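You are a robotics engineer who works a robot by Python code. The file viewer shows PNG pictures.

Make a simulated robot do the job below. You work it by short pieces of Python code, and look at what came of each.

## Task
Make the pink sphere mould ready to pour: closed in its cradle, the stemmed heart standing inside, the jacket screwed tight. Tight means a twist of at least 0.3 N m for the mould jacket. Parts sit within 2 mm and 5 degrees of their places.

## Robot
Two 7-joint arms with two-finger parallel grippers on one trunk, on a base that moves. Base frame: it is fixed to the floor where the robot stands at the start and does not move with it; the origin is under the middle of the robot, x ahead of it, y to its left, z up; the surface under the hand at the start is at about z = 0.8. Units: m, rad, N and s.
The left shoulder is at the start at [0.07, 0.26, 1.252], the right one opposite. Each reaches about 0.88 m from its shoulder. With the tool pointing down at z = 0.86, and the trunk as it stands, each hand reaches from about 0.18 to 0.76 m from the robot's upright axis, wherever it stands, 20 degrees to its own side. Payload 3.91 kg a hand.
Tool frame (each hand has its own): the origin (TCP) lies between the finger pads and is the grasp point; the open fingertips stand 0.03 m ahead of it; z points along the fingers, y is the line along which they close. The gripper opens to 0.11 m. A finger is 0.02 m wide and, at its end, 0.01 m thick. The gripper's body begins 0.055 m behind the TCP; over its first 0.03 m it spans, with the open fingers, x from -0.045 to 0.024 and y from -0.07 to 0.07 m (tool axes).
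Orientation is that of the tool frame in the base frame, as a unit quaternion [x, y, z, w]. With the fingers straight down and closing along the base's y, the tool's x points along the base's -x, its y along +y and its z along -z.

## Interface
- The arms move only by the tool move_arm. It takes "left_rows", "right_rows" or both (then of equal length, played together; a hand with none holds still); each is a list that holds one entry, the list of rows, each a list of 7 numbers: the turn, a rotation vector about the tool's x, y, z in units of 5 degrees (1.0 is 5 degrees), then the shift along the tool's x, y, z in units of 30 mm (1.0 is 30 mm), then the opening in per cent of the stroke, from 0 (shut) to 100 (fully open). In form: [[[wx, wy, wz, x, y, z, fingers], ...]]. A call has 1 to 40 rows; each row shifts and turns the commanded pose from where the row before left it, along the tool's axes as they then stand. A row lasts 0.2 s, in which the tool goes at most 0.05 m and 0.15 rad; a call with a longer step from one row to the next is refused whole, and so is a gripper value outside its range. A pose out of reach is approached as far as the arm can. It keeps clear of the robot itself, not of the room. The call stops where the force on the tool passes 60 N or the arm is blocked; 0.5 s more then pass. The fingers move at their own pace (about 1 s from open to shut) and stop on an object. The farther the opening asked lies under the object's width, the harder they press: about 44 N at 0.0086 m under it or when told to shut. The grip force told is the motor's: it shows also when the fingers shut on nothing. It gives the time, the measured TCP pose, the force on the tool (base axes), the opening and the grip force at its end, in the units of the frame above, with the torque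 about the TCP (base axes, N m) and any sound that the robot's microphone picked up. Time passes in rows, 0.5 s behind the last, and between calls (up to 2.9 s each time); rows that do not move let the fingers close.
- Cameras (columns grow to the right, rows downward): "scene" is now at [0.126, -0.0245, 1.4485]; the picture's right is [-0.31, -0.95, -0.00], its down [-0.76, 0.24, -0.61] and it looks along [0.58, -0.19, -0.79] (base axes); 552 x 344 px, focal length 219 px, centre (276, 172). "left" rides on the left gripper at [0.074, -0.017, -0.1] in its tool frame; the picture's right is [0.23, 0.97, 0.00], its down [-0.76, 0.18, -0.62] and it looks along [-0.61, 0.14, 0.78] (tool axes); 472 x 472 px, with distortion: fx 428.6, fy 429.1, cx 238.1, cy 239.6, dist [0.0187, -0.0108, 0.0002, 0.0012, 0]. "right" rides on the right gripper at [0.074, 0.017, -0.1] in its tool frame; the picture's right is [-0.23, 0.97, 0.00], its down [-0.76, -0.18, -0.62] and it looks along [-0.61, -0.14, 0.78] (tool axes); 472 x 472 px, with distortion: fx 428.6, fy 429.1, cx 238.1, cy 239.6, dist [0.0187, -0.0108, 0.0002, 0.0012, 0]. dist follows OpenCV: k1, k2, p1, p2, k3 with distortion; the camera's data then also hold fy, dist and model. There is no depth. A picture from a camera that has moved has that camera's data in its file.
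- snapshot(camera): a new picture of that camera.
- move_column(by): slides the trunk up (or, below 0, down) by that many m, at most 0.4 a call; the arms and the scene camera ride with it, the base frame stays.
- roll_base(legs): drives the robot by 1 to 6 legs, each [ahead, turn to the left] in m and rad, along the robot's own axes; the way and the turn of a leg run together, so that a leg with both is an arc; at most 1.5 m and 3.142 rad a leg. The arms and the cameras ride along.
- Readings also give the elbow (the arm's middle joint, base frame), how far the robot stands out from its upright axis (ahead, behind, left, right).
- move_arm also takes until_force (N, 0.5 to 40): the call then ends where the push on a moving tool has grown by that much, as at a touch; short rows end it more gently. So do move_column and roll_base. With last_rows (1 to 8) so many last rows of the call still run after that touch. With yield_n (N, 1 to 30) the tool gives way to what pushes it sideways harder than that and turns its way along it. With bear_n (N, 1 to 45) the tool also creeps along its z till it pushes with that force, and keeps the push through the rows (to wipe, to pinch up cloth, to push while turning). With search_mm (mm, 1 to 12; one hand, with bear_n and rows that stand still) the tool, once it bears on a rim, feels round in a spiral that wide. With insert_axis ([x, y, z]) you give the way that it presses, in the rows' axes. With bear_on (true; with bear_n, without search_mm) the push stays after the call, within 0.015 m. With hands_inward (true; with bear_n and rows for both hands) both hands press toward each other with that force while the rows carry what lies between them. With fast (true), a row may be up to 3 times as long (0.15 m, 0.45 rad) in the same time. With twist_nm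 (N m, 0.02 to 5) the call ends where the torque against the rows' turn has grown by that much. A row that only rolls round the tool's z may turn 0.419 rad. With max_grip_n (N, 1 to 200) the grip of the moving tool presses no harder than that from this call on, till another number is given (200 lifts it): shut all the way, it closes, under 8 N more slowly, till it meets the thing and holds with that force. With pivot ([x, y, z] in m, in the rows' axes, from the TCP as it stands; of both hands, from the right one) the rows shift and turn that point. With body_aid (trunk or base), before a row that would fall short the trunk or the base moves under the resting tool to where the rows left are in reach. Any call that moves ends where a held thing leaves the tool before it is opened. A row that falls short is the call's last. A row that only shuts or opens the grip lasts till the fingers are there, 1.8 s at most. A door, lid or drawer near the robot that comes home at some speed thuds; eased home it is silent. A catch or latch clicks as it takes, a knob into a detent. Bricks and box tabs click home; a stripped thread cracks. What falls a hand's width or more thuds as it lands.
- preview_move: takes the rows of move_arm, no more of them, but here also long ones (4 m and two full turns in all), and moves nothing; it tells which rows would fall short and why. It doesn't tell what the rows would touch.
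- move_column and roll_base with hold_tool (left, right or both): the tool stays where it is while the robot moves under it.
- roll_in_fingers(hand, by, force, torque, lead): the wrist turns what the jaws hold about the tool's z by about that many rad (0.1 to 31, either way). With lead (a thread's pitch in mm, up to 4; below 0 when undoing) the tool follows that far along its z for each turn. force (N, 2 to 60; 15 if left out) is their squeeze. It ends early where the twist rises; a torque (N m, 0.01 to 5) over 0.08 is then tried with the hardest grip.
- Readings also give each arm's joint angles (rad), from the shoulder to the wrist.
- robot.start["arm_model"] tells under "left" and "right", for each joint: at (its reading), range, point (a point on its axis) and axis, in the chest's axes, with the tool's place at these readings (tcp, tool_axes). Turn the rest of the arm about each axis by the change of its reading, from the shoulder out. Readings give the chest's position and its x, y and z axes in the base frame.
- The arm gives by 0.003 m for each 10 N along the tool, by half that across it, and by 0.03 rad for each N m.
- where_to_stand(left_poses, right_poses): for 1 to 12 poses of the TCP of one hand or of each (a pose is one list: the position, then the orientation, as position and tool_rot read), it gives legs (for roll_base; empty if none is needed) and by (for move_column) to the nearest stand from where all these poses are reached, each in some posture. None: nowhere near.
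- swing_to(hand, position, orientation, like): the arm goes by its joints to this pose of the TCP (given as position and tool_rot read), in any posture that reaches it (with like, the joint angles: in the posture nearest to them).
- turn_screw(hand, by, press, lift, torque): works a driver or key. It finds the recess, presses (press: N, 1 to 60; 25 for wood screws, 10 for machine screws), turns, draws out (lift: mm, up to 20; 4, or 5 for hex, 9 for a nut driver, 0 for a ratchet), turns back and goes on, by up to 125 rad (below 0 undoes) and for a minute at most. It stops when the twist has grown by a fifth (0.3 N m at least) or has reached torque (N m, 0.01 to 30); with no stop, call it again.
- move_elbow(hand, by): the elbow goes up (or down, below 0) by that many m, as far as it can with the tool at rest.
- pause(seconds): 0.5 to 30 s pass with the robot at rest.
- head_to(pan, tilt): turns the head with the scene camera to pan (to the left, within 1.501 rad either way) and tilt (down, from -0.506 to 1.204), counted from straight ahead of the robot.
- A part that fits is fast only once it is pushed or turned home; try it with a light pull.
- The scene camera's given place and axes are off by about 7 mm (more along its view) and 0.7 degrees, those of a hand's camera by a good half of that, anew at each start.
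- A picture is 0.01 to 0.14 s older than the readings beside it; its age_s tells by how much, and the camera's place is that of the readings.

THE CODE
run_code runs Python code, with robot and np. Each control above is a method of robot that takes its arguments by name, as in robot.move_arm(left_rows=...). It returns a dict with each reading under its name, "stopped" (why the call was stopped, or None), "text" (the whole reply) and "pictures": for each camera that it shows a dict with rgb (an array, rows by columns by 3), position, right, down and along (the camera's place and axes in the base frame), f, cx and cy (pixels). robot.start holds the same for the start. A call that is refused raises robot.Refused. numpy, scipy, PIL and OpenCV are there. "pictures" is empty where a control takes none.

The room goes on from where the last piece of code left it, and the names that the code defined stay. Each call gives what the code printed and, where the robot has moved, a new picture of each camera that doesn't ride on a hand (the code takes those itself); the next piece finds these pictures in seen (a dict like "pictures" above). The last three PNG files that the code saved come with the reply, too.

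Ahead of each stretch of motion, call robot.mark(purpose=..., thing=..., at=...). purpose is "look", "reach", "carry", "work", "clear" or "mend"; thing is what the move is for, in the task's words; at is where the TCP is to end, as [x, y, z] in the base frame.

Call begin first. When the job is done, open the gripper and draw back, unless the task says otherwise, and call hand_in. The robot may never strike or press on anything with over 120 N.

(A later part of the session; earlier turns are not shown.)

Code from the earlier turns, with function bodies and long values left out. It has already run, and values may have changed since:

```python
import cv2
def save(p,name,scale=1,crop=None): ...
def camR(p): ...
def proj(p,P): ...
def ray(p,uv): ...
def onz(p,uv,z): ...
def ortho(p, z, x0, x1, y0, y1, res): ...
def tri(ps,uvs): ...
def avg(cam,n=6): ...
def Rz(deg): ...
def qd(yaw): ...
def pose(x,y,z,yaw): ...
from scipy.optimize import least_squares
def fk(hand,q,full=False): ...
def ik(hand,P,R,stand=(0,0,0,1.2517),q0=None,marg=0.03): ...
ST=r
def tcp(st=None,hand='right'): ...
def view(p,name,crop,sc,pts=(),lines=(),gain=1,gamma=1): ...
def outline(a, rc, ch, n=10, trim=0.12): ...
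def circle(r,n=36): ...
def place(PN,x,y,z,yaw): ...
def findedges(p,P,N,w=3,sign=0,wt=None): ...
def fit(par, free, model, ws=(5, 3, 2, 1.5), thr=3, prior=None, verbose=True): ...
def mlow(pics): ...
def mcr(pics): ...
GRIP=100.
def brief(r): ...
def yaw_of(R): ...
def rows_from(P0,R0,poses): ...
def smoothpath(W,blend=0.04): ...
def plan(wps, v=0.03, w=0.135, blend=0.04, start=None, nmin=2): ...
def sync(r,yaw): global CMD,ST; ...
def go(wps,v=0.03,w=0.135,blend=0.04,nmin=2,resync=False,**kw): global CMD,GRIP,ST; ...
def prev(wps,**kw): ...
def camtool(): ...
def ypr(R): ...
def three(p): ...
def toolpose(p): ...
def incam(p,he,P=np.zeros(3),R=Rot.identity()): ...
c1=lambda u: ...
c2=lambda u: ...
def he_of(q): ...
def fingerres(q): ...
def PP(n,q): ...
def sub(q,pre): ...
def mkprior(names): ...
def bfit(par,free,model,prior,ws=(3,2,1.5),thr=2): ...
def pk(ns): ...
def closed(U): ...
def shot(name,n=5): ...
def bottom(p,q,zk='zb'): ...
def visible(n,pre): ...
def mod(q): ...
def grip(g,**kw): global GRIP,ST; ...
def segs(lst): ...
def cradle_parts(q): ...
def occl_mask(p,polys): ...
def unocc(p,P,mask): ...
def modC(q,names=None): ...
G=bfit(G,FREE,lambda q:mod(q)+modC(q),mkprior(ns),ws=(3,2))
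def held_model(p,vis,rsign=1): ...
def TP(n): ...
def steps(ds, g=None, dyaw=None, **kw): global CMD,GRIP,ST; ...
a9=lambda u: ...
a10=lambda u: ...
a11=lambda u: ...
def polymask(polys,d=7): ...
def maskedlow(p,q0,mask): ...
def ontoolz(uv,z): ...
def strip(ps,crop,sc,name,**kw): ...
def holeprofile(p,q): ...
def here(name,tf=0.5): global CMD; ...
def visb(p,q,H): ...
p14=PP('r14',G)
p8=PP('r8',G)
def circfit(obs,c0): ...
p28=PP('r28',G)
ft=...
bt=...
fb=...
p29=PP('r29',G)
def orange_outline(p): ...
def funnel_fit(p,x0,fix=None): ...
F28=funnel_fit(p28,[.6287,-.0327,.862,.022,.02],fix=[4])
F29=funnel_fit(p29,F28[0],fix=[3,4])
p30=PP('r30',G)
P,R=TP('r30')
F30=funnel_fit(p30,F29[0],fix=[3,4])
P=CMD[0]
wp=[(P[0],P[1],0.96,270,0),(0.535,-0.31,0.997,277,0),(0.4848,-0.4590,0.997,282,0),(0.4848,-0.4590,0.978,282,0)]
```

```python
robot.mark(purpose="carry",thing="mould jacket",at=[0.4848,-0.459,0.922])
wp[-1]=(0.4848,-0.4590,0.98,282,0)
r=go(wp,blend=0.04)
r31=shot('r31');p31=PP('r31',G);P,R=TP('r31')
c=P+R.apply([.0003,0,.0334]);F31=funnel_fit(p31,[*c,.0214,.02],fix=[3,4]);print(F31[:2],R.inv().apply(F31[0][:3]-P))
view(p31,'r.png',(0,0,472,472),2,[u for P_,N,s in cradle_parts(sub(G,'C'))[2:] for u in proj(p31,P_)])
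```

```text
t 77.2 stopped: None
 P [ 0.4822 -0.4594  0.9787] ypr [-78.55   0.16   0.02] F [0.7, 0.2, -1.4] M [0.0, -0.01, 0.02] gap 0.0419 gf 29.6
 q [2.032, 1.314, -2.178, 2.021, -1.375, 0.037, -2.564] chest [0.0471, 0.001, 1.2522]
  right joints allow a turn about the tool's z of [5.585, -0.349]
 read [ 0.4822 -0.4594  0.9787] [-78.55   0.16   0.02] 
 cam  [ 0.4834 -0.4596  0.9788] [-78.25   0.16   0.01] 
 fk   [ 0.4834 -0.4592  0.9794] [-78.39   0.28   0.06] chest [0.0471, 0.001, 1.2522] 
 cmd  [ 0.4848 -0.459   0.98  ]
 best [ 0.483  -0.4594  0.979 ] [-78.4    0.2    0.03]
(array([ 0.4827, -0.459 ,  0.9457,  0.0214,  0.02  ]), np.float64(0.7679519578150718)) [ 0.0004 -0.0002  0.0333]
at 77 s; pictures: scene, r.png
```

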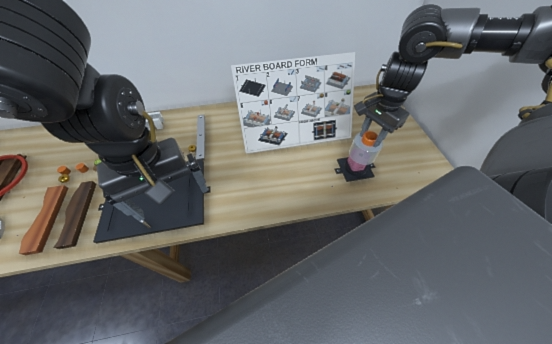

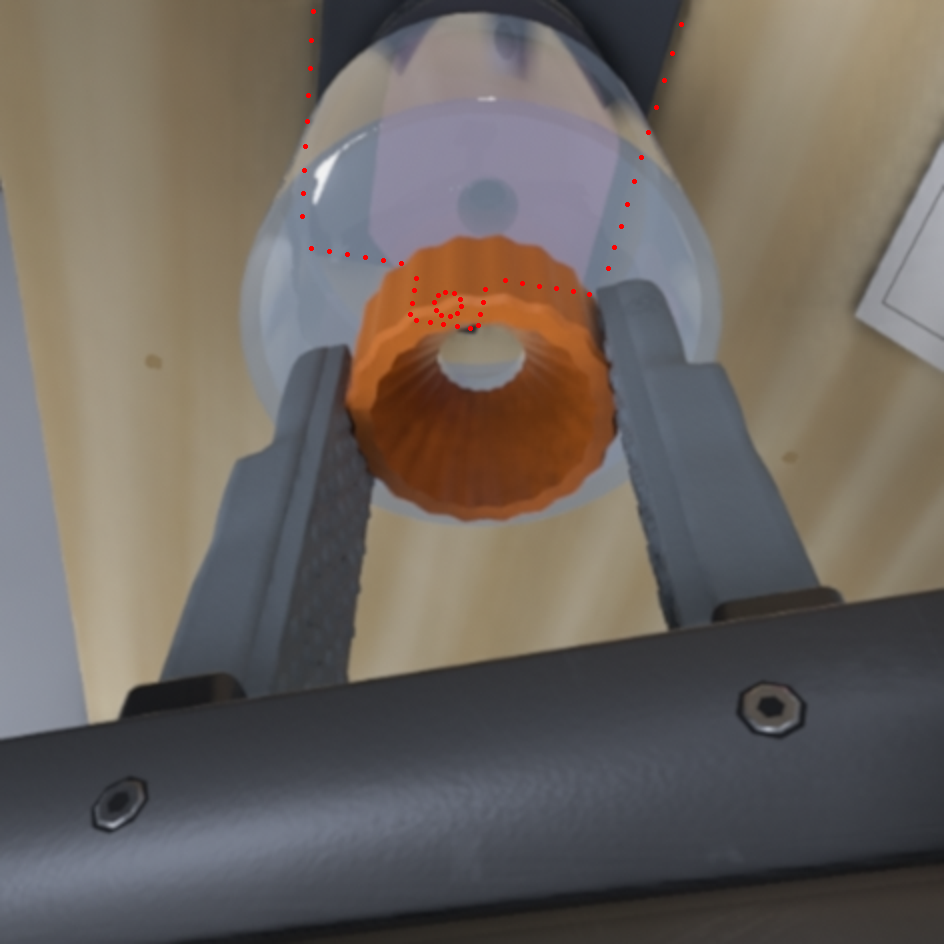

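```python
here('r31')
r=go([(0.4850,-0.4588,0.968,281.6,0),(0.4850,-0.4588,0.931,281.6,0)],v=0.008,blend=0.01,until_force=6)
r32=shot('r32');p32=PP('r32',G);P,R=TP('r32')
c=P+R.apply([.0003,0,.0334]);F32=funnel_fit(p32,[*c,.0214,.02],fix=[3,4]);print(F32[:2],R.inv().apply(F32[0][:3]-P))
save(r32,'r.png',2)
view(p32,'a.png',(90,0,390,150),4,[u for P_,N,s in cradle_parts(sub(G,'C'))[1:] for u in proj(p32,P_)],gamma=.6)
```

```text
t 79.8 stopped: None
 P [ 0.4849 -0.4578  0.9302] ypr [-78.55   0.32   0.03] F [0.8, -0.4, -0.4] M [-0.01, -0.01, 0.0] gap 0.0419 gf 29.6
 q [1.89, 1.29, -2.203, 1.972, -1.236, -0.04, -2.592] chest [0.0473, 0.0008, 1.2522]
  right joints allow a turn about the tool's z of [5.585, -0.349]
 read [ 0.4849 -0.4578  0.9302] [-78.55   0.32   0.03] 
 cam  [ 0.4856 -0.4593  0.9299] [-78.41   0.19  -0.08] 
 fk   [ 0.4852 -0.4588  0.9306] [-78.43   0.26  -0.03] chest [0.0473, 0.0008, 1.2522] 
 cmd  [ 0.485  -0.4588  0.931 ]
 best [ 0.4852 -0.4586  0.9302] [-78.46   0.26  -0.03]
(array([ 0.4849, -0.4582,  0.8968,  0.0214,  0.02  ]), np.float64(0.7258486103855262)) [ 0.0003 -0.0002  0.0334]
at 80 s; pictures: scene, r.png, a.png
```

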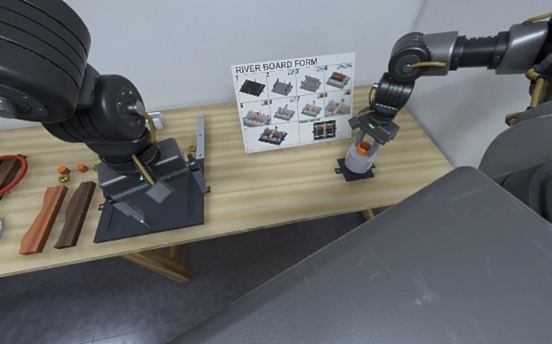

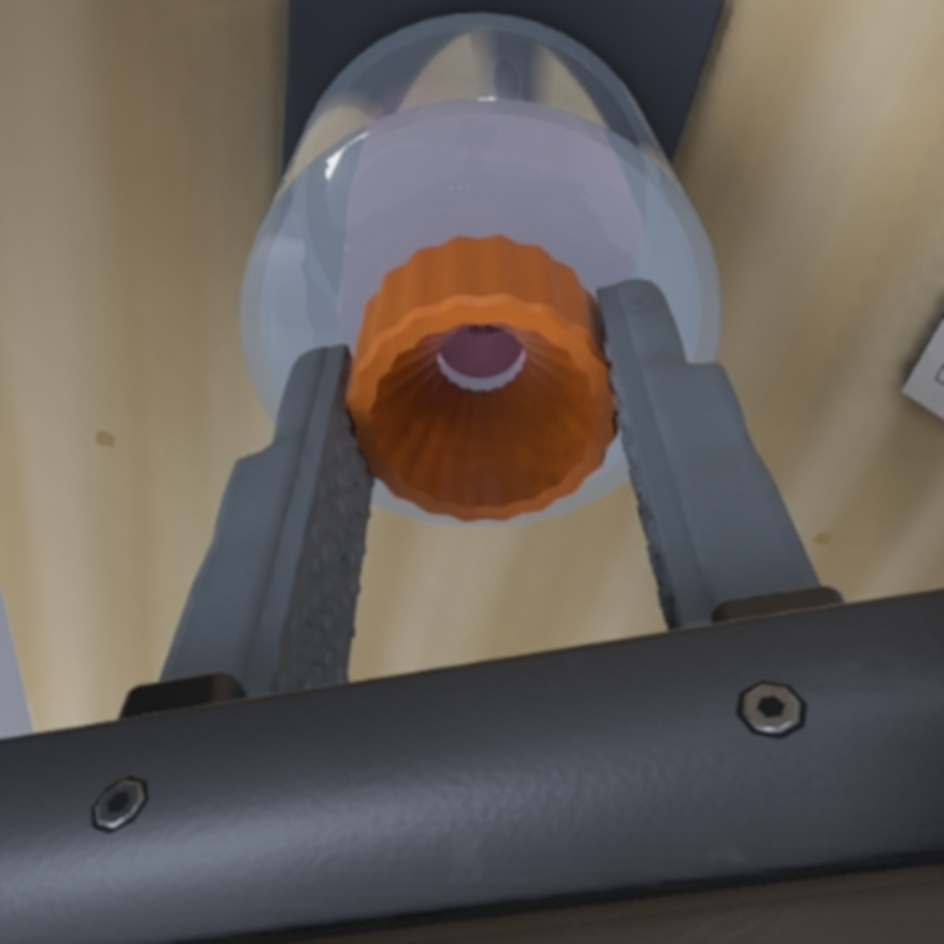

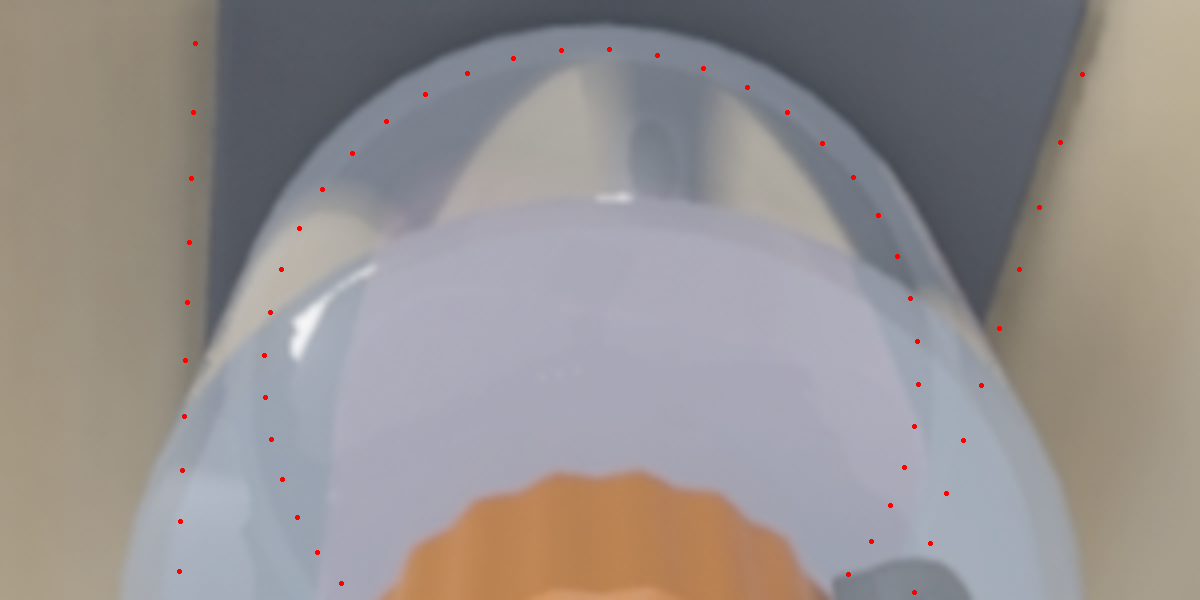

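```python
def jb_model(p,q0):
    P_,N=place(circle(q0['r'],72),q0['x'],q0['y'],q0['z'],0);d=p['position']-P_;d/=np.linalg.norm(d,axis=1,keepdims=True);v=(d*N).sum(1)>0.03
    def m(q):
        P_,N=place(circle(q['r'],72),q['x'],q['y'],q['z'],0);return [(p,P_[v],N[v],-1)]
    return m
J=dict(x=F32[0][0],y=F32[0][1],z=F32[0][2]-.0638,r=.0425);J=fit(J,['x','y'],jb_model(p32,J),ws=(4,2))
here('r32')
r=steps([(0.0002,0,-.002),(0,0,-.002)]+[(0,0,-.0012)]*12,until_force=4)
r33=shot('r33');p33=PP('r33',G);P,R=TP('r33')
c=P+R.apply([.0003,0,.0334]);F33=funnel_fit(p33,[*c,.0214,.02],fix=[3,4]);print(F33[:2],R.inv().apply(F33[0][:3]-P))
save(r33,'r.png',2)
```

```text
{'x': (0.4847, 0.0001), 'y': (-0.4579, 0.0)} n 21 med 0.215
t 81.5 stopped: stopped in row 6 (right hand): the force on the tool changed by as much as was asked; the commanded pose now lies on the row's line, as far along as the tool got
 P [ 0.4848 -0.4591  0.9232] ypr [-78.55   0.25  -0.06] F [-0.4, -0.2, -1.8] M [-0.02, 0.04, 0.06] gap 0.0426 gf 26.0
 q [1.871, 1.286, -2.206, 1.963, -1.216, -0.049, -2.597] chest [0.047, 0.0007, 1.2522]
  right joints allow a turn about the tool's z of [5.585, -0.349]
  stopped in row 6 (right hand) the force on the tool changed by as much as was asked; the commanded pose now lies on the row's line, as far along as the tool got
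 read [ 0.4848 -0.4591  0.9232] [-78.55   0.25  -0.06] 
 cam  [ 0.4855 -0.4593  0.9232] [-78.33   0.3    0.02] 
 fk   [ 0.4855 -0.459   0.9242] [-78.48   0.26   0.04] chest [0.047, 0.0007, 1.2522] 
 cmd  [ 0.4848 -0.4591  0.9232]
 best [ 0.4853 -0.4591  0.9235] [-78.45   0.27   0.  ]
(array([ 0.485 , -0.4587,  0.89  ,  0.0214,  0.02  ]), np.float64(0.7313356116396648)) [ 0.0003 -0.0002  0.0335]
at 81 s; pictures: scene, r.png
```

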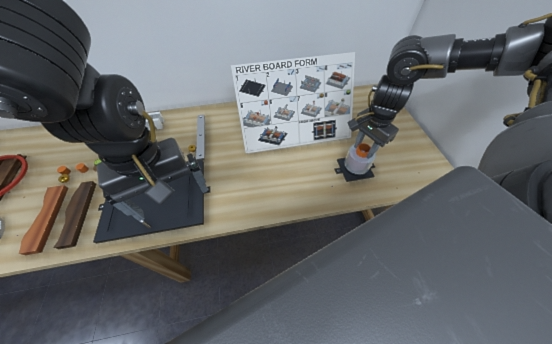

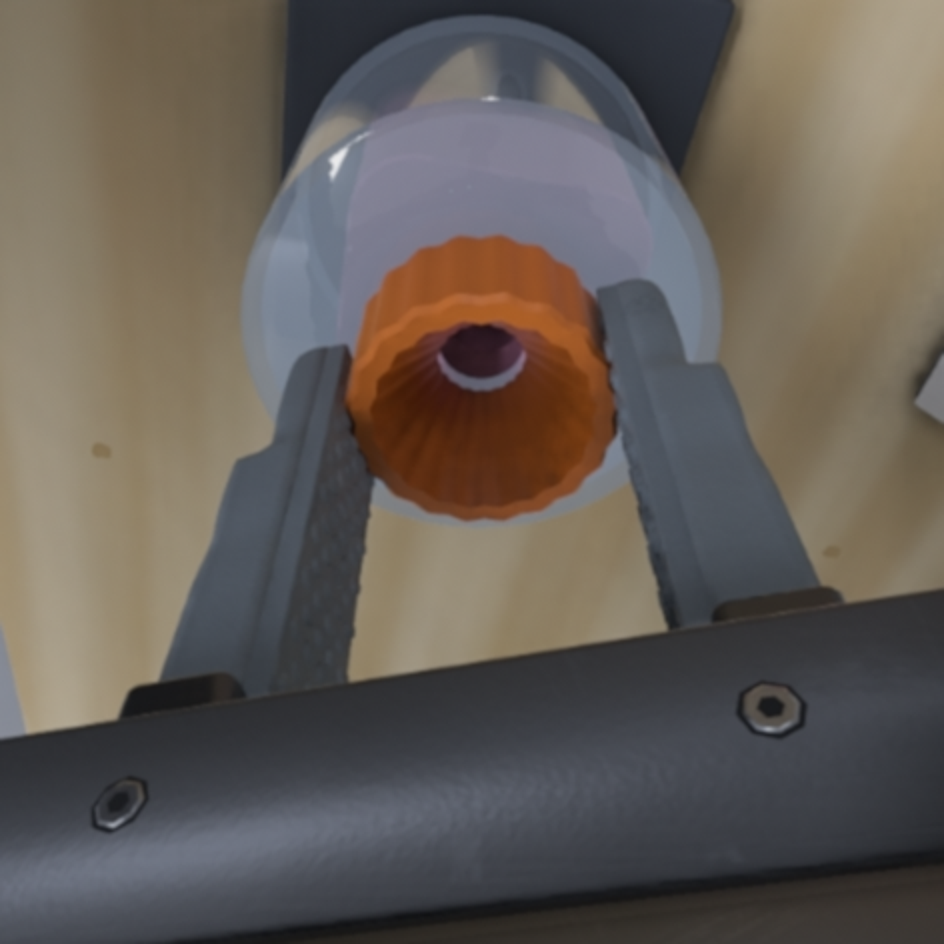

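```python
J=dict(x=F33[0][0],y=F33[0][1],z=F33[0][2]-.0638,r=.0425);J=fit(J,['x','y'],jb_model(p33,J),ws=(4,2))
robot.mark(purpose="work",thing="mould jacket",at=[0.485,-0.4587,0.912])
def roll(angs,**kw):
    global ST
    rows=[[0,0,float(a/np.radians(5)),0,0,0,GRIP] for a in angs]
    y=CMD[2];q7=ST['right_joint angles'][6]
    r=robot.move_arm(right_rows=[rows],**kw);sync(r,y-np.degrees(r['right_joint angles'][6]-q7));brief(r);return r
def jmeas(n):
    p=shot(n);pp=PP(n,G);P,R=TP(n)
    c=P+R.apply([.0003,0,.0334]);F=funnel_fit(pp,[*c,.0214,.02],fix=[3,4]);print('funnel base',F[0][:3],'in tool',R.inv().apply(F[0][:3]-P))
    J=dict(x=F[0][0],y=F[0][1],z=F[0][2]-.0638,r=.0425);J=fit(J,['x','y'],jb_model(pp,J),ws=(4,2))
    save(p,'r.png',2);return F,J
r=roll([0,0.05,0.1,0.15]+[0.2]*11+[0.1],bear_n=6,twist_nm=0.25)
jmeas('r34');
```

```text
{'x': (0.4853, 0.0001), 'y': (-0.4588, 0.0)} n 21 med 0.185
t 85.2 stopped: None
 P [ 0.4848 -0.4578  0.9217] ypr [133.08   0.32  -0.14] F [-2.8, -3.0, 5.8] M [0.02, 0.02, 0.09] gap 0.0426 gf 26.4
 q [1.682, 1.311, -1.962, 1.96, -1.299, -0.084, -0.016] chest [0.0456, 0.002, 1.2525]
  right joints allow a turn about the tool's z of [2.967, -2.967]
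 read [ 0.4848 -0.4578  0.9217] [133.08   0.32  -0.14] 
 cam  [ 0.4844 -0.4605  0.9219] [133.18   0.22   0.  ] 
 fk   [ 0.4835 -0.4578  0.9226] [133.17   0.27   0.09] chest [0.0456, 0.002, 1.2525] 
 cmd  [ 0.4848 -0.4578  0.9217]
 best [ 0.4842 -0.4587  0.9221] [133.14   0.27  -0.02]
funnel base [ 0.4843 -0.4569  0.8844] in tool [-0.0015 -0.0013  0.0377]
{'x': (0.4841, 0.0001), 'y': (-0.4584, 0.0001)} n 21 med 0.35
at 85 s; pictures: scene, r.png
```

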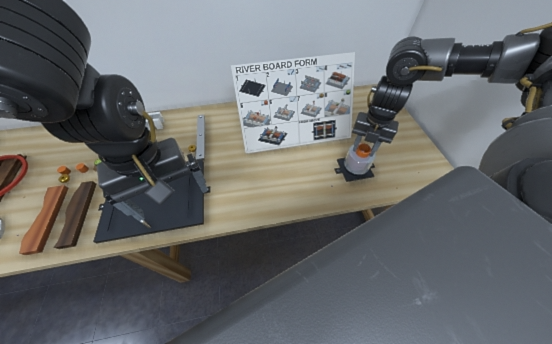

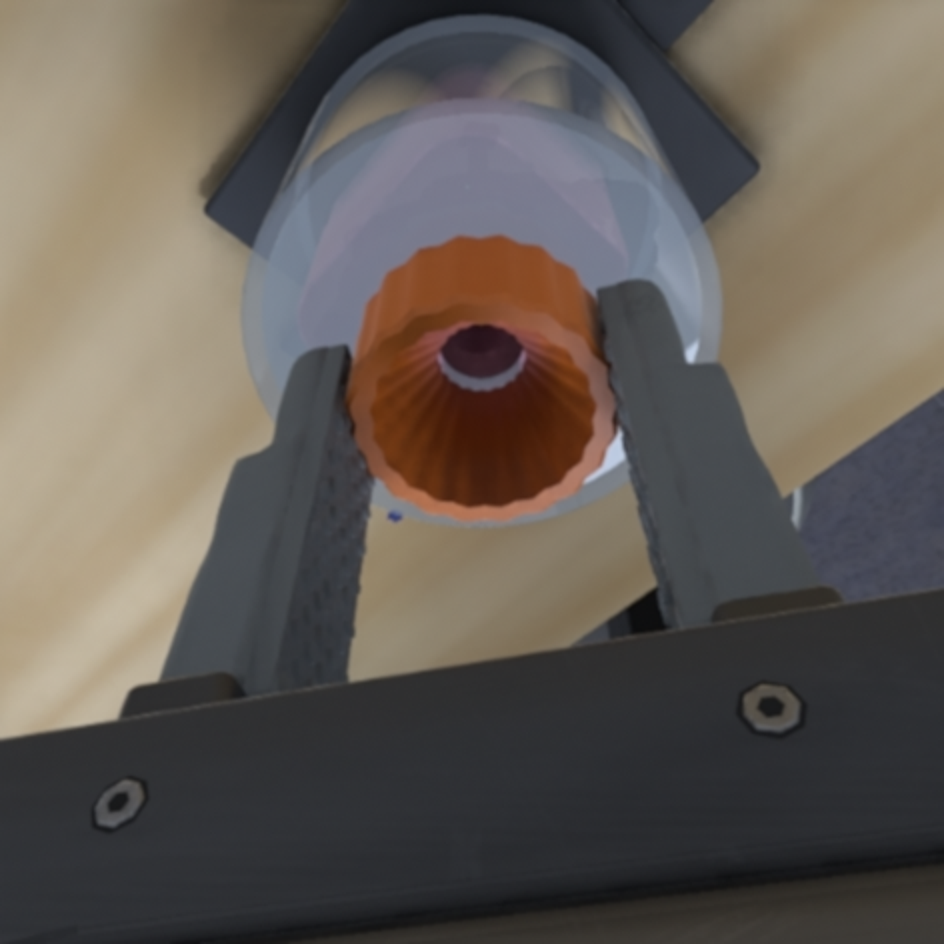

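```python
r=roll([0.1]+[0.2]*13+[0.1],bear_n=6,twist_nm=0.25)
jmeas('r35');
```

```text
t 88.6 stopped: None
 P [ 0.4844 -0.4567  0.9205] ypr [-27.29   0.14   0.08] F [-2.1, -2.6, 5.9] M [0.03, 0.06, 0.07] gap 0.0426 gf 25.8
 q [1.496, 1.321, -1.726, 1.946, -1.367, -0.098, 2.77] chest [0.0455, 0.0021, 1.2525]
  right joints allow a turn about the tool's z of [0.175, -5.76]
 read [ 0.4844 -0.4567  0.9205] [-27.29   0.14   0.08] 
 cam  [ 0.4844 -0.4587  0.9198] [-27.35   0.11  -0.08] 
 fk   [ 0.4839 -0.4574  0.9215] [-27.4    0.1   -0.03] chest [0.0455, 0.0021, 1.2525] 
 cmd  [ 0.4844 -0.4567  0.9205]
 best [ 0.4842 -0.4576  0.9206] [-27.35   0.12  -0.01]
funnel base [ 0.4837 -0.4575  0.8874] in tool [ 0.0004 -0.0001  0.0332]
{'x': (0.4839, 0.0001), 'y': (-0.4574, 0.0001)} n 21 med 0.14
at 89 s; pictures: scene, r.png
```

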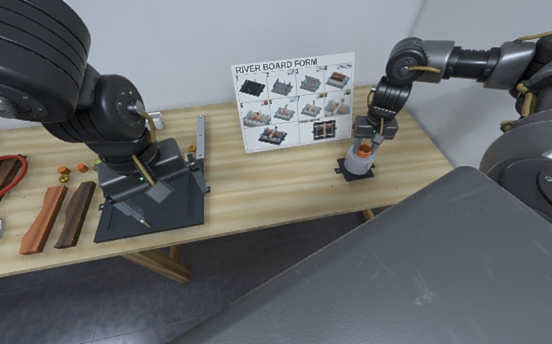

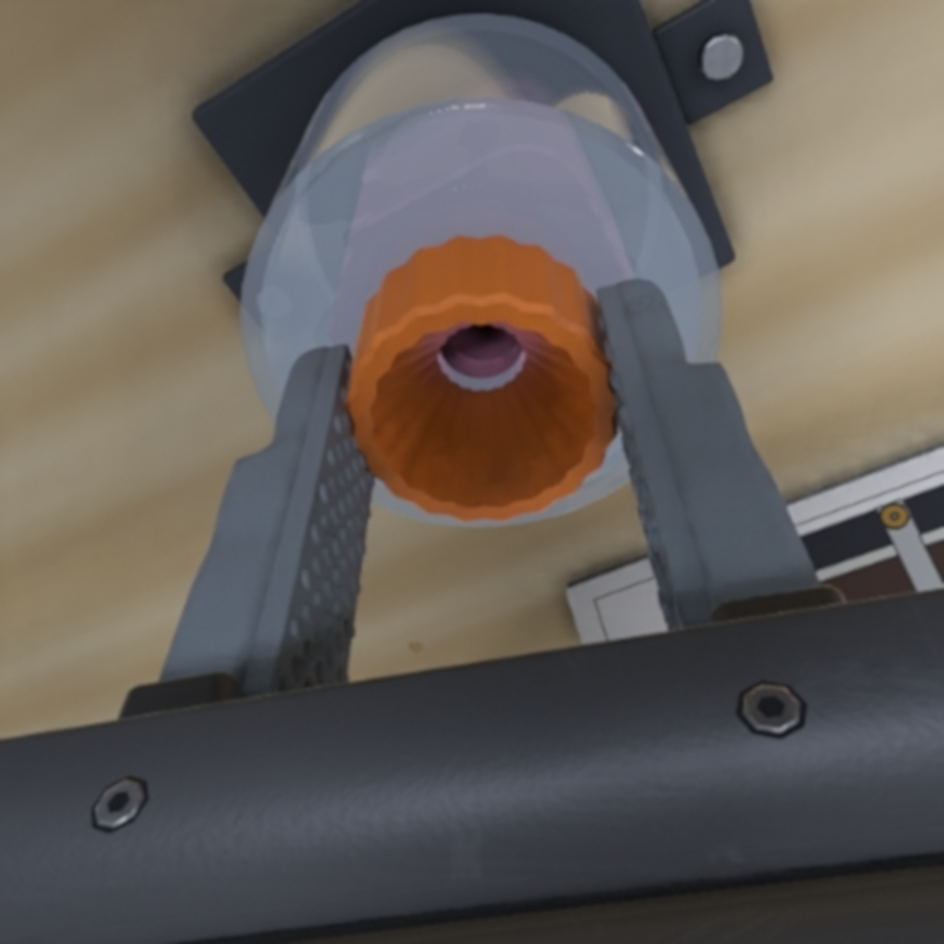

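```python
def windback(ang,g=48):
    global ST,GRIP
    n=int(np.ceil((ang-0.4)/0.39));a=[0.2]+[(ang-0.4)/n]*n+[0.2]
    rows=[[0,0,0,0,0,0,g]]+[[0,0,float(-x/np.radians(5)),0,0,0,g] for x in a]
    y=CMD[2];r=robot.move_arm(right_rows=[rows]);GRIP=float(g);sync(r,y+np.degrees(ang));brief(r);return r
r=windback(5.4)
F,J=jmeas('r36')
```

```text
t 93.3 stopped: None
 P [ 0.485  -0.4567  0.9184] ypr [-77.98   0.16   0.02] F [0.2, -0.5, -0.3] M [0.0, 0.01, -0.01] gap 0.0531 gf 0.1
 q [1.628, 1.312, -1.899, 1.953, -1.309, -0.086, -2.62] chest [0.046, 0.0022, 1.2516]
  right joints allow a turn about the tool's z of [5.585, -0.349]
 read [ 0.485  -0.4567  0.9184] [-77.98   0.16   0.02] 
 cam  [ 0.486  -0.4578  0.9189] [-77.96   0.12  -0.04] 
 fk   [ 0.4848 -0.4559  0.9196] [-77.95   0.11   0.09] chest [0.046, 0.0022, 1.2516] 
 cmd  [ 0.485  -0.4567  0.9184]
 best [ 0.4853 -0.4568  0.919 ] [-77.97   0.13   0.02]
funnel base [ 0.4843 -0.4575  0.888 ] in tool [-0.0005 -0.0011  0.031 ]
{'x': (0.4845, 0.0001), 'y': (-0.4578, 0.0)} n 21 med 0.198
at 93 s; pictures: scene, r.png
```

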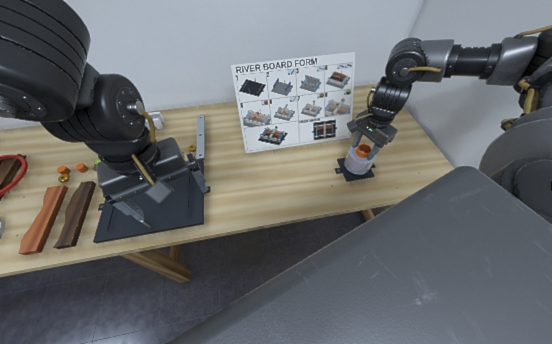

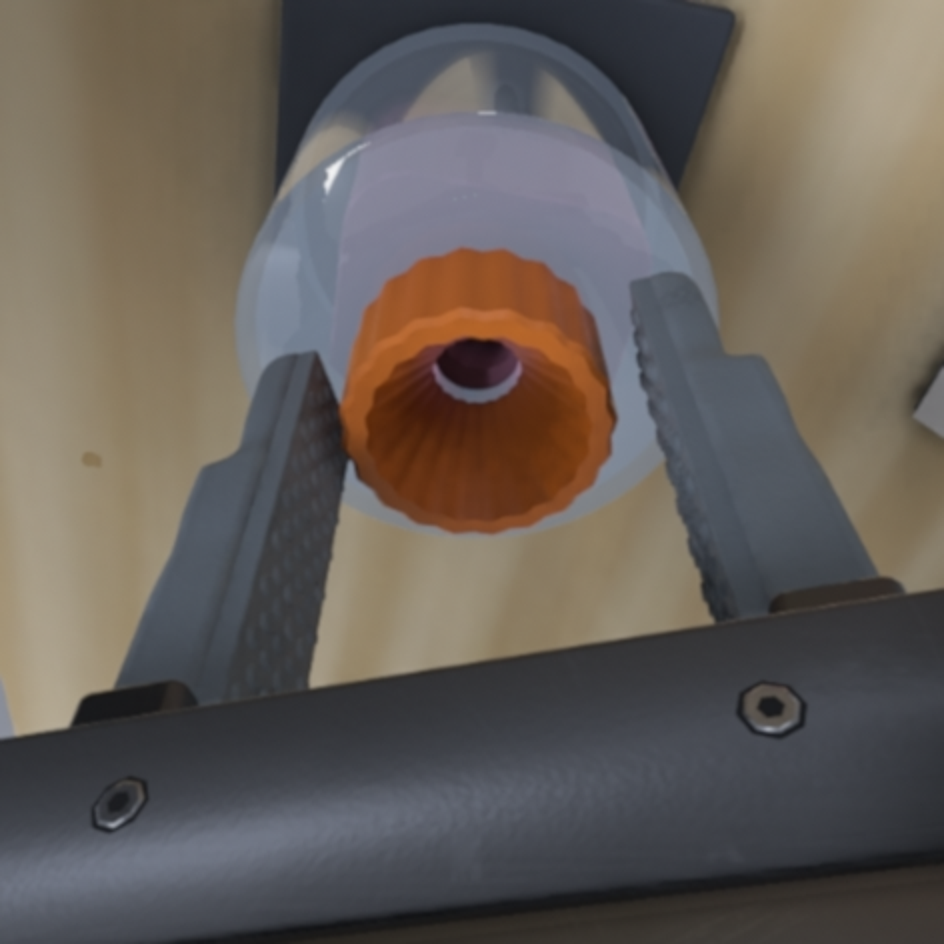

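```python
def regrip(F,n,gn=22):
    global ST,GRIP
    P,R=TP(n);t=R.inv().apply(F[0][:3]-P)-np.array([0.0002,0,0.033]);t=np.clip(t,-.0025,.0025)
    y=CMD[2];r=robot.move_arm(right_rows=[[[0,0,0,*[float(v) for v in t/0.03],44],[0,0,0,0,0,0,0]]],max_grip_n=gn);GRIP=0.;sync(r,y);brief(r)
regrip(F,'r36')
r=roll([0.1,0.2]+[0.25]*19+[0.2,0.1],bear_n=4,twist_nm=0.2)
F,J=jmeas('r37')
```

```text
t 94.3 stopped: None
 P [ 0.4853 -0.4585  0.9201] ypr [-77.98   0.32   0.03] F [-0.5, 0.7, 0.6] M [0.01, -0.06, 0.02] gap 0.0437 gf 20.7
 q [1.63, 1.318, -1.895, 1.953, -1.316, -0.082, -2.625] chest [0.0458, 0.0022, 1.2516]
  right joints allow a turn about the tool's z of [5.585, -0.349]
t 99.4 stopped: None
 P [ 0.4855 -0.4581  0.9187] ypr [-24.71   0.     0.  ] F [0.4, -0.8, 4.4] M [0.02, 0.0, 0.05] gap 0.0436 gf 19.7
 q [1.311, 1.325, -1.497, 1.939, -1.426, -0.124, 2.71] chest [0.0456, 0.0023, 1.2516]
  right joints allow a turn about the tool's z of [0.175, -5.585]
 read [ 0.4855 -0.4581  0.9187] [-24.71   0.     0.  ] 
 cam  [ 0.4847 -0.4592  0.9189] [-24.61  -0.13   0.02] 
 fk   [ 0.4838 -0.4581  0.9188] [-24.73  -0.12  -0.02] chest [0.0456, 0.0023, 1.2516] 
 cmd  [ 0.4855 -0.4581  0.9187]
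 best [ 0.4847 -0.4585  0.9188] [-24.68  -0.08   0.  ]
funnel base [ 0.484  -0.4582  0.8858] in tool [ 0.0008 -0.0001  0.0329]
{'x': (0.4843, 0.0001), 'y': (-0.4582, 0.0001)} n 20 med 0.113
at 99 s; pictures: scene, r.png
```

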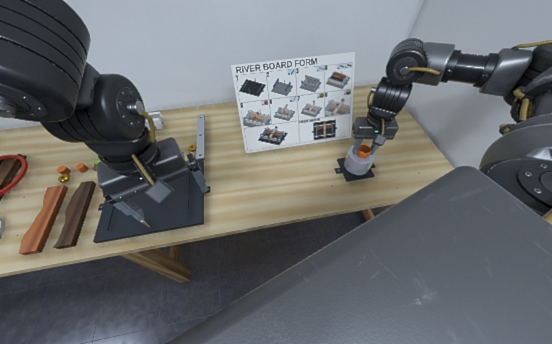

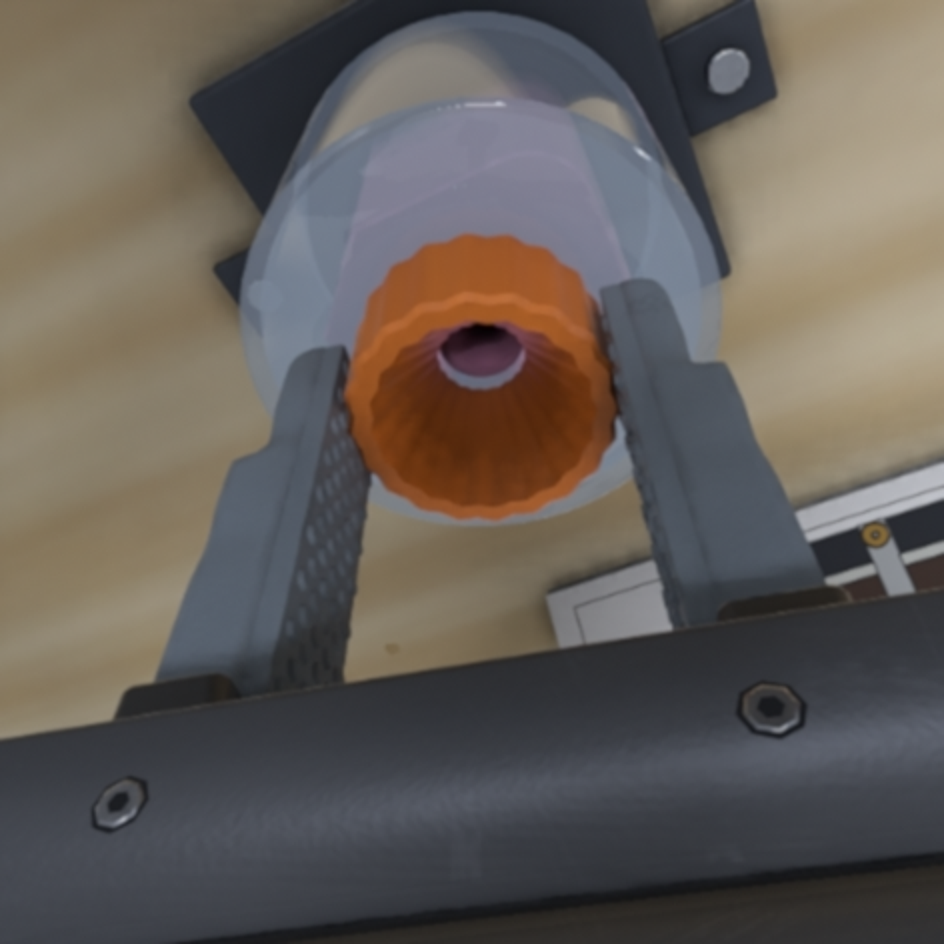

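```python
print(ST['right_elbow'],ST['stands out'])
def windback(ang,g=48,up=0.0012):
    global ST,GRIP
    n=int(np.ceil((ang-0.4)/0.39));a=[0.2]+[(ang-0.4)/n]*n+[0.2]
    rows=[[0,0,0,0,0,0,g]]+[[0,0,float(-x/np.radians(5)),0,0,-up/0.03 if i==0 else 0,g] for i,x in enumerate(a)]
    y=CMD[2];r=robot.move_arm(right_rows=[rows]);GRIP=float(g);sync(r,y+np.degrees(ang));brief(r);return r
r=windback(5.35)
F,J=jmeas('r38')
regrip(F,'r38')
r=roll([0.1,0.2]+[0.25]*19+[0.2,0.1],bear_n=4,twist_nm=0.2)
F,J=jmeas('r39');print(ST['right_elbow'],ST['stands out'])
```

```text
[0.2965, -0.5942, 1.2232] [0.501, 0.284, 0.348, 0.69]
t 103.3 stopped: None
 P [ 0.4832 -0.4605  0.9167] ypr [-77.82  -0.16  -0.02] F [-0.8, 0.4, -0.5] M [0.01, 0.04, -0.02] gap 0.0531 gf 0.1
 q [1.525, 1.323, -1.768, 1.948, -1.349, -0.098, -2.634] chest [0.0466, 0.001, 1.25]
  right joints allow a turn about the tool's z of [5.585, -0.349]
 read [ 0.4832 -0.4605  0.9167] [-77.82  -0.16  -0.02] 
 cam  [ 0.4852 -0.4595  0.9162] [-77.84  -0.01   0.04] 
 fk   [ 0.4843 -0.459   0.9174] [-77.83   0.06   0.02] chest [0.0466, 0.001, 1.25] 
 cmd  [ 0.4832 -0.4605  0.9167]
 best [ 0.4842 -0.4597  0.9168] [-77.83  -0.04   0.01]
funnel base [ 0.4841 -0.4585  0.8845] in tool [0.0012 0.0001 0.0323]
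{'x': (0.4843, 0.0001), 'y': (-0.4588, 0.0)} n 21 med 0.175
t 104.1 stopped: None
 P [ 0.484  -0.457   0.9183] ypr [-78.07   0.     0.  ] F [-0.5, -0.5, 0.4] M [-0.07, -0.01, 0.0] gap 0.0436 gf 18.9
 q [1.525, 1.323, -1.766, 1.95, -1.351, -0.098, -2.627] chest [0.0465, 0.0012, 1.25]
  right joints allow a turn about the tool's z of [5.585, -0.349]
t 109.2 stopped: None
 P [ 0.4834 -0.4573  0.9147] ypr [-24.49   0.11  -0.02] F [0.1, 1.0, 2.6] M [0.02, 0.01, 0.1] gap 0.0434 gf 18.4
 q [1.229, 1.321, -1.4, 1.936, -1.45, -0.133, 2.7] chest [0.0463, 0.0013, 1.25]
  right joints allow a turn about the tool's z of [0.175, -5.585]
 read [ 0.4834 -0.4573  0.9147] [-24.49   0.11  -0.02] 
 cam  [ 0.4844 -0.4586  0.9158] [-24.39  -0.    -0.04] 
 fk   [ 0.4838 -0.4579  0.9151] [-24.32   0.08   0.03] chest [0.0463, 0.0013, 1.25] 
 cmd  [ 0.4834 -0.4573  0.9147]
 best [ 0.4838 -0.4579  0.9152] [-24.4    0.06  -0.01]
funnel base [ 0.4836 -0.458   0.8824] in tool [ 0.0002 -0.0001  0.0328]
{'x': (0.4839, 0.0001), 'y': (-0.458, 0.0001)} n 20 med 0.126
[0.298, -0.5964, 1.2137] [0.501, 0.284, 0.348, 0.69]
at 109 s; pictures: scene, r.png
```

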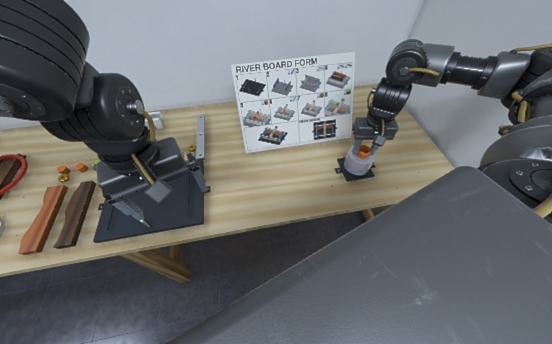

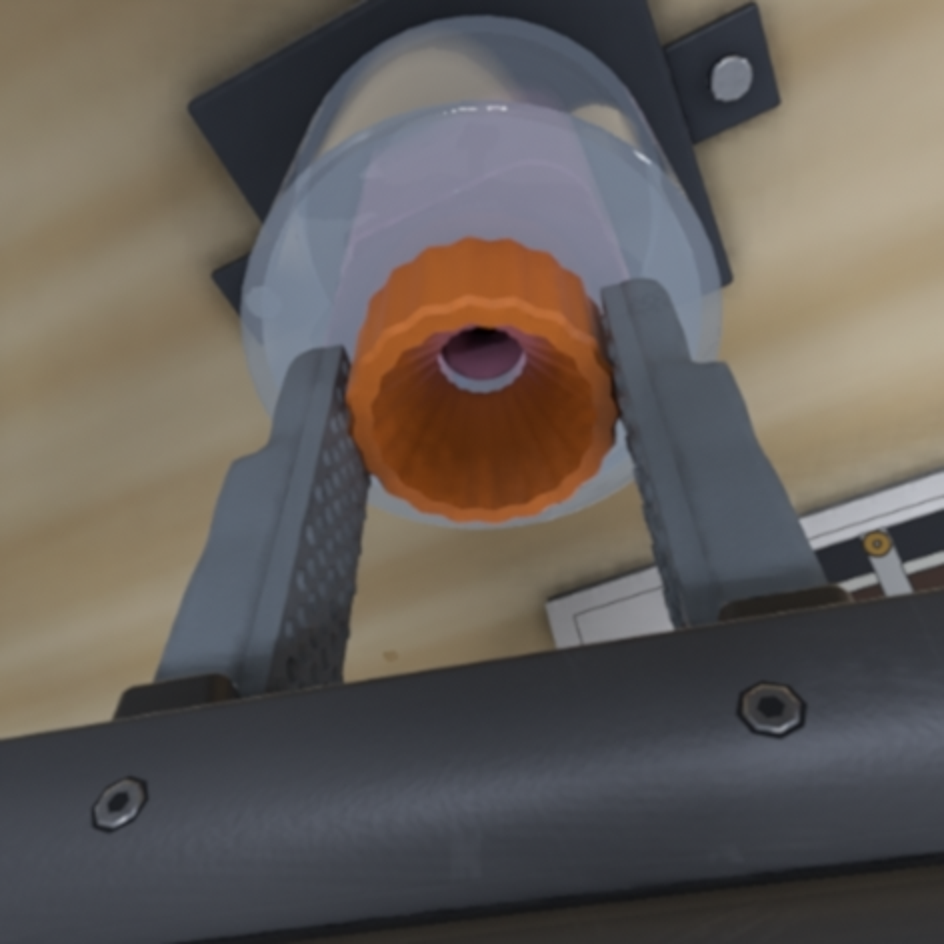

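```python
r=windback(5.35)
F,J=jmeas('r40')
regrip(F,'r40')
r=roll([0.1]+[0.2]*26+[0.05],bear_n=4,twist_nm=0.2)
F,J=jmeas('r41')
```

```text
t 113.0 stopped: None
 P [ 0.4826 -0.4578  0.9137] ypr [-77.82   0.07   0.09] F [0.5, -0.2, 0.0] M [-0.01, -0.03, -0.03] gap 0.0526 gf 0.0
 q [1.522, 1.323, -1.773, 1.95, -1.34, -0.103, -2.634] chest [0.0464, 0.0003, 1.2484]
  right joints allow a turn about the tool's z of [5.585, -0.349]
 read [ 0.4826 -0.4578  0.9137] [-77.82   0.07   0.09] 
 cam  [ 0.4841 -0.4592  0.9131] [-77.7    0.13   0.15] 
 fk   [ 0.4837 -0.459   0.9137] [-77.77   0.06   0.16] chest [0.0464, 0.0003, 1.2484] 
 cmd  [ 0.4826 -0.4578  0.9137]
 best [ 0.4834 -0.4587  0.9135] [-77.77   0.09   0.13]
funnel base [ 0.4839 -0.4584  0.8814] in tool [0.0001 0.0004 0.0321]
{'x': (0.484, 0.0001), 'y': (-0.4586, 0.0)} n 21 med 0.166
t 114.5 stopped: None
 P [ 0.4837 -0.4578  0.9151] ypr [-77.82   0.07   0.09] F [-1.5, 0.5, 0.0] M [0.0, 0.0, -0.01] gap 0.0431 gf 20.7
 q [1.524, 1.323, -1.772, 1.95, -1.344, -0.101, -2.634] chest [0.0465, 0.0004, 1.2484]
  right joints allow a turn about the tool's z of [5.585, -0.349]
t 117.9 stopped: stopped in row 15 (right hand): the torque grew by the amount asked; the commanded pose is now the measured one
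 P [ 0.4851 -0.4586  0.9138] ypr [140.01   0.15   0.07] F [-0.4, -0.8, -0.2] M [-0.03, 0.01, -0.47] gap 0.0421 gf 17.4
 q [1.367, 1.325, -1.576, 1.941, -1.398, -0.12, -0.162] chest [0.0463, 0.0005, 1.2484]
  right joints allow a turn about the tool's z of [3.142, -2.793]
  stopped in row 15 (right hand) the torque grew by the amount asked; the commanded pose is now the measured one
 read [ 0.4851 -0.4586  0.9138] [140.01   0.15   0.07] 
 cam  [ 0.4846 -0.4592  0.9134] [140.07  -0.01   0.02] 
 fk   [ 0.4841 -0.4594  0.9135] [140.     0.07  -0.04] chest [0.0463, 0.0005, 1.2484] 
 cmd  [ 0.4851 -0.4586  0.9138]
 best [ 0.4846 -0.459   0.9136] [140.03   0.07   0.02]
funnel base [ 0.4841 -0.4568  0.8751] in tool [-0.0018 -0.0014  0.0385]
{'x': (0.4841, 0.0001), 'y': (-0.4586, 0.0001)} n 21 med 0.372
at 118 s; pictures: scene, r.png
```

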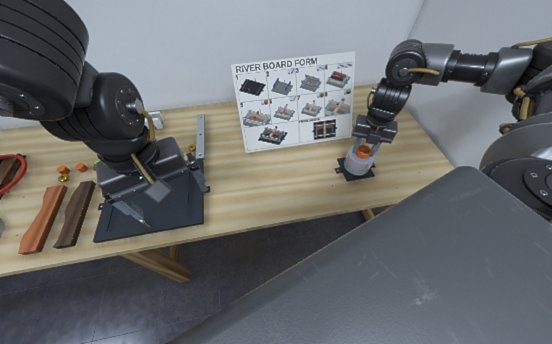

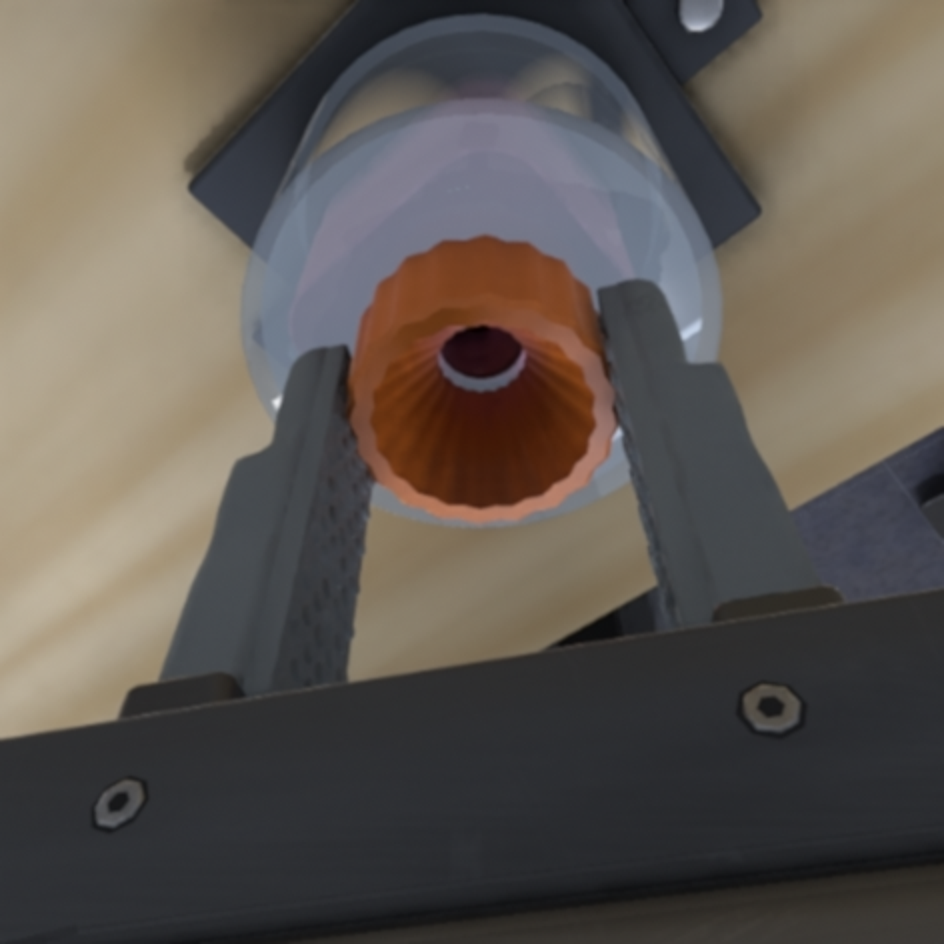

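```python
r=roll([0.01]*4+[0,0])
```

```text
t 119.4 stopped: None
 P [ 0.4851 -0.4586  0.9138] ypr [140.01   0.15   0.07] F [0.0, 0.3, 0.0] M [-0.02, -0.03, 0.5] gap 0.0421 gf 21.5
 q [1.457, 1.323, -1.686, 1.946, -1.37, -0.11, -0.154] chest [0.0482, 0.0011, 1.247]
  left_mean force [0.23, -0.02, 0.13]
  right_mean force [-0.15, -0.22, 0.11]
  right joints allow a turn about the tool's z of [3.142, -2.793]
at 119 s; pictures: scene
```

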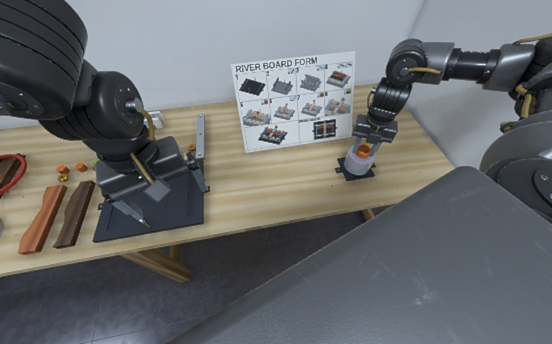

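```python
robot.mark(purpose="clear",thing="mould jacket",at=[0.485,-0.4586,1.03])
r=grip(62)
r42=shot('r42');save(r42,'a.png',1.5);here('r42');P=CMD[0];y=CMD[2];print(y)
wp=[(P[0],P[1],0.96,y,75),(P[0],P[1],1.03,y,100)]
prev(wp)
r=go(wp,v=0.025)
r43=shot('r43');p43=PP('r43',G);save(r43,'r.png',2)
s9=avg('scene');save(s9,'s.png',2.5)
```

```text
t 120.7 stopped: None
 P [ 0.4839 -0.4569  0.9139] ypr [138.89   0.15   0.07] F [-0.8, 0.0, 0.5] M [-0.01, 0.02, -0.05] gap 0.0681 gf 0.2
 q [1.454, 1.323, -1.684, 1.948, -1.37, -0.11, -0.134] chest [0.0483, 0.0011, 1.247]
  left_mean force [-0.22, 0.01, -0.05]
  right_mean force [-0.24, 0.0, 0.16]
  right joints allow a turn about the tool's z of [3.142, -2.793]
 read [ 0.4839 -0.4569  0.9139] [138.89   0.15   0.07] 
 cam  [ 0.4842 -0.4598  0.9135] [138.98   0.     0.09] 
 fk   [ 0.4857 -0.4577  0.9129] [138.96   0.04  -0.01] chest [0.0483, 0.0011, 1.247] 
 cmd  [ 0.4851 -0.4586  0.9138]
 best [ 0.4846 -0.4582  0.9134] [138.94   0.06   0.05]
138.9421525468793
6 every row is in reach
t 122.5 stopped: None
 P [ 0.4842 -0.4571  1.0291] ypr [139.14   0.17  -0.19] F [0.6, -0.6, 0.3] M [-0.01, -0.03, -0.01] gap 0.1081 gf 0.1
 q [2.272, 1.288, -2.278, 2.053, -1.461, 0.145, -0.044] chest [0.0467, 0.001, 1.2493]
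  right joints allow a turn about the tool's z of [2.967, -2.967]
 read [ 0.4842 -0.4571  1.0291] [139.14   0.17  -0.19] 
 cam  [ 0.4838 -0.4576  1.0293] [139.06   0.2   -0.16] 
 fk   [ 0.4839 -0.4577  1.03  ] [139.01   0.2   -0.13] chest [0.0467, 0.001, 1.2493] 
 cmd  [ 0.4846 -0.4582  1.03  ]
 best [ 0.484  -0.4575  1.0295] [139.07   0.19  -0.16]
at 123 s; pictures: scene, a.png, r.png, s.png
```

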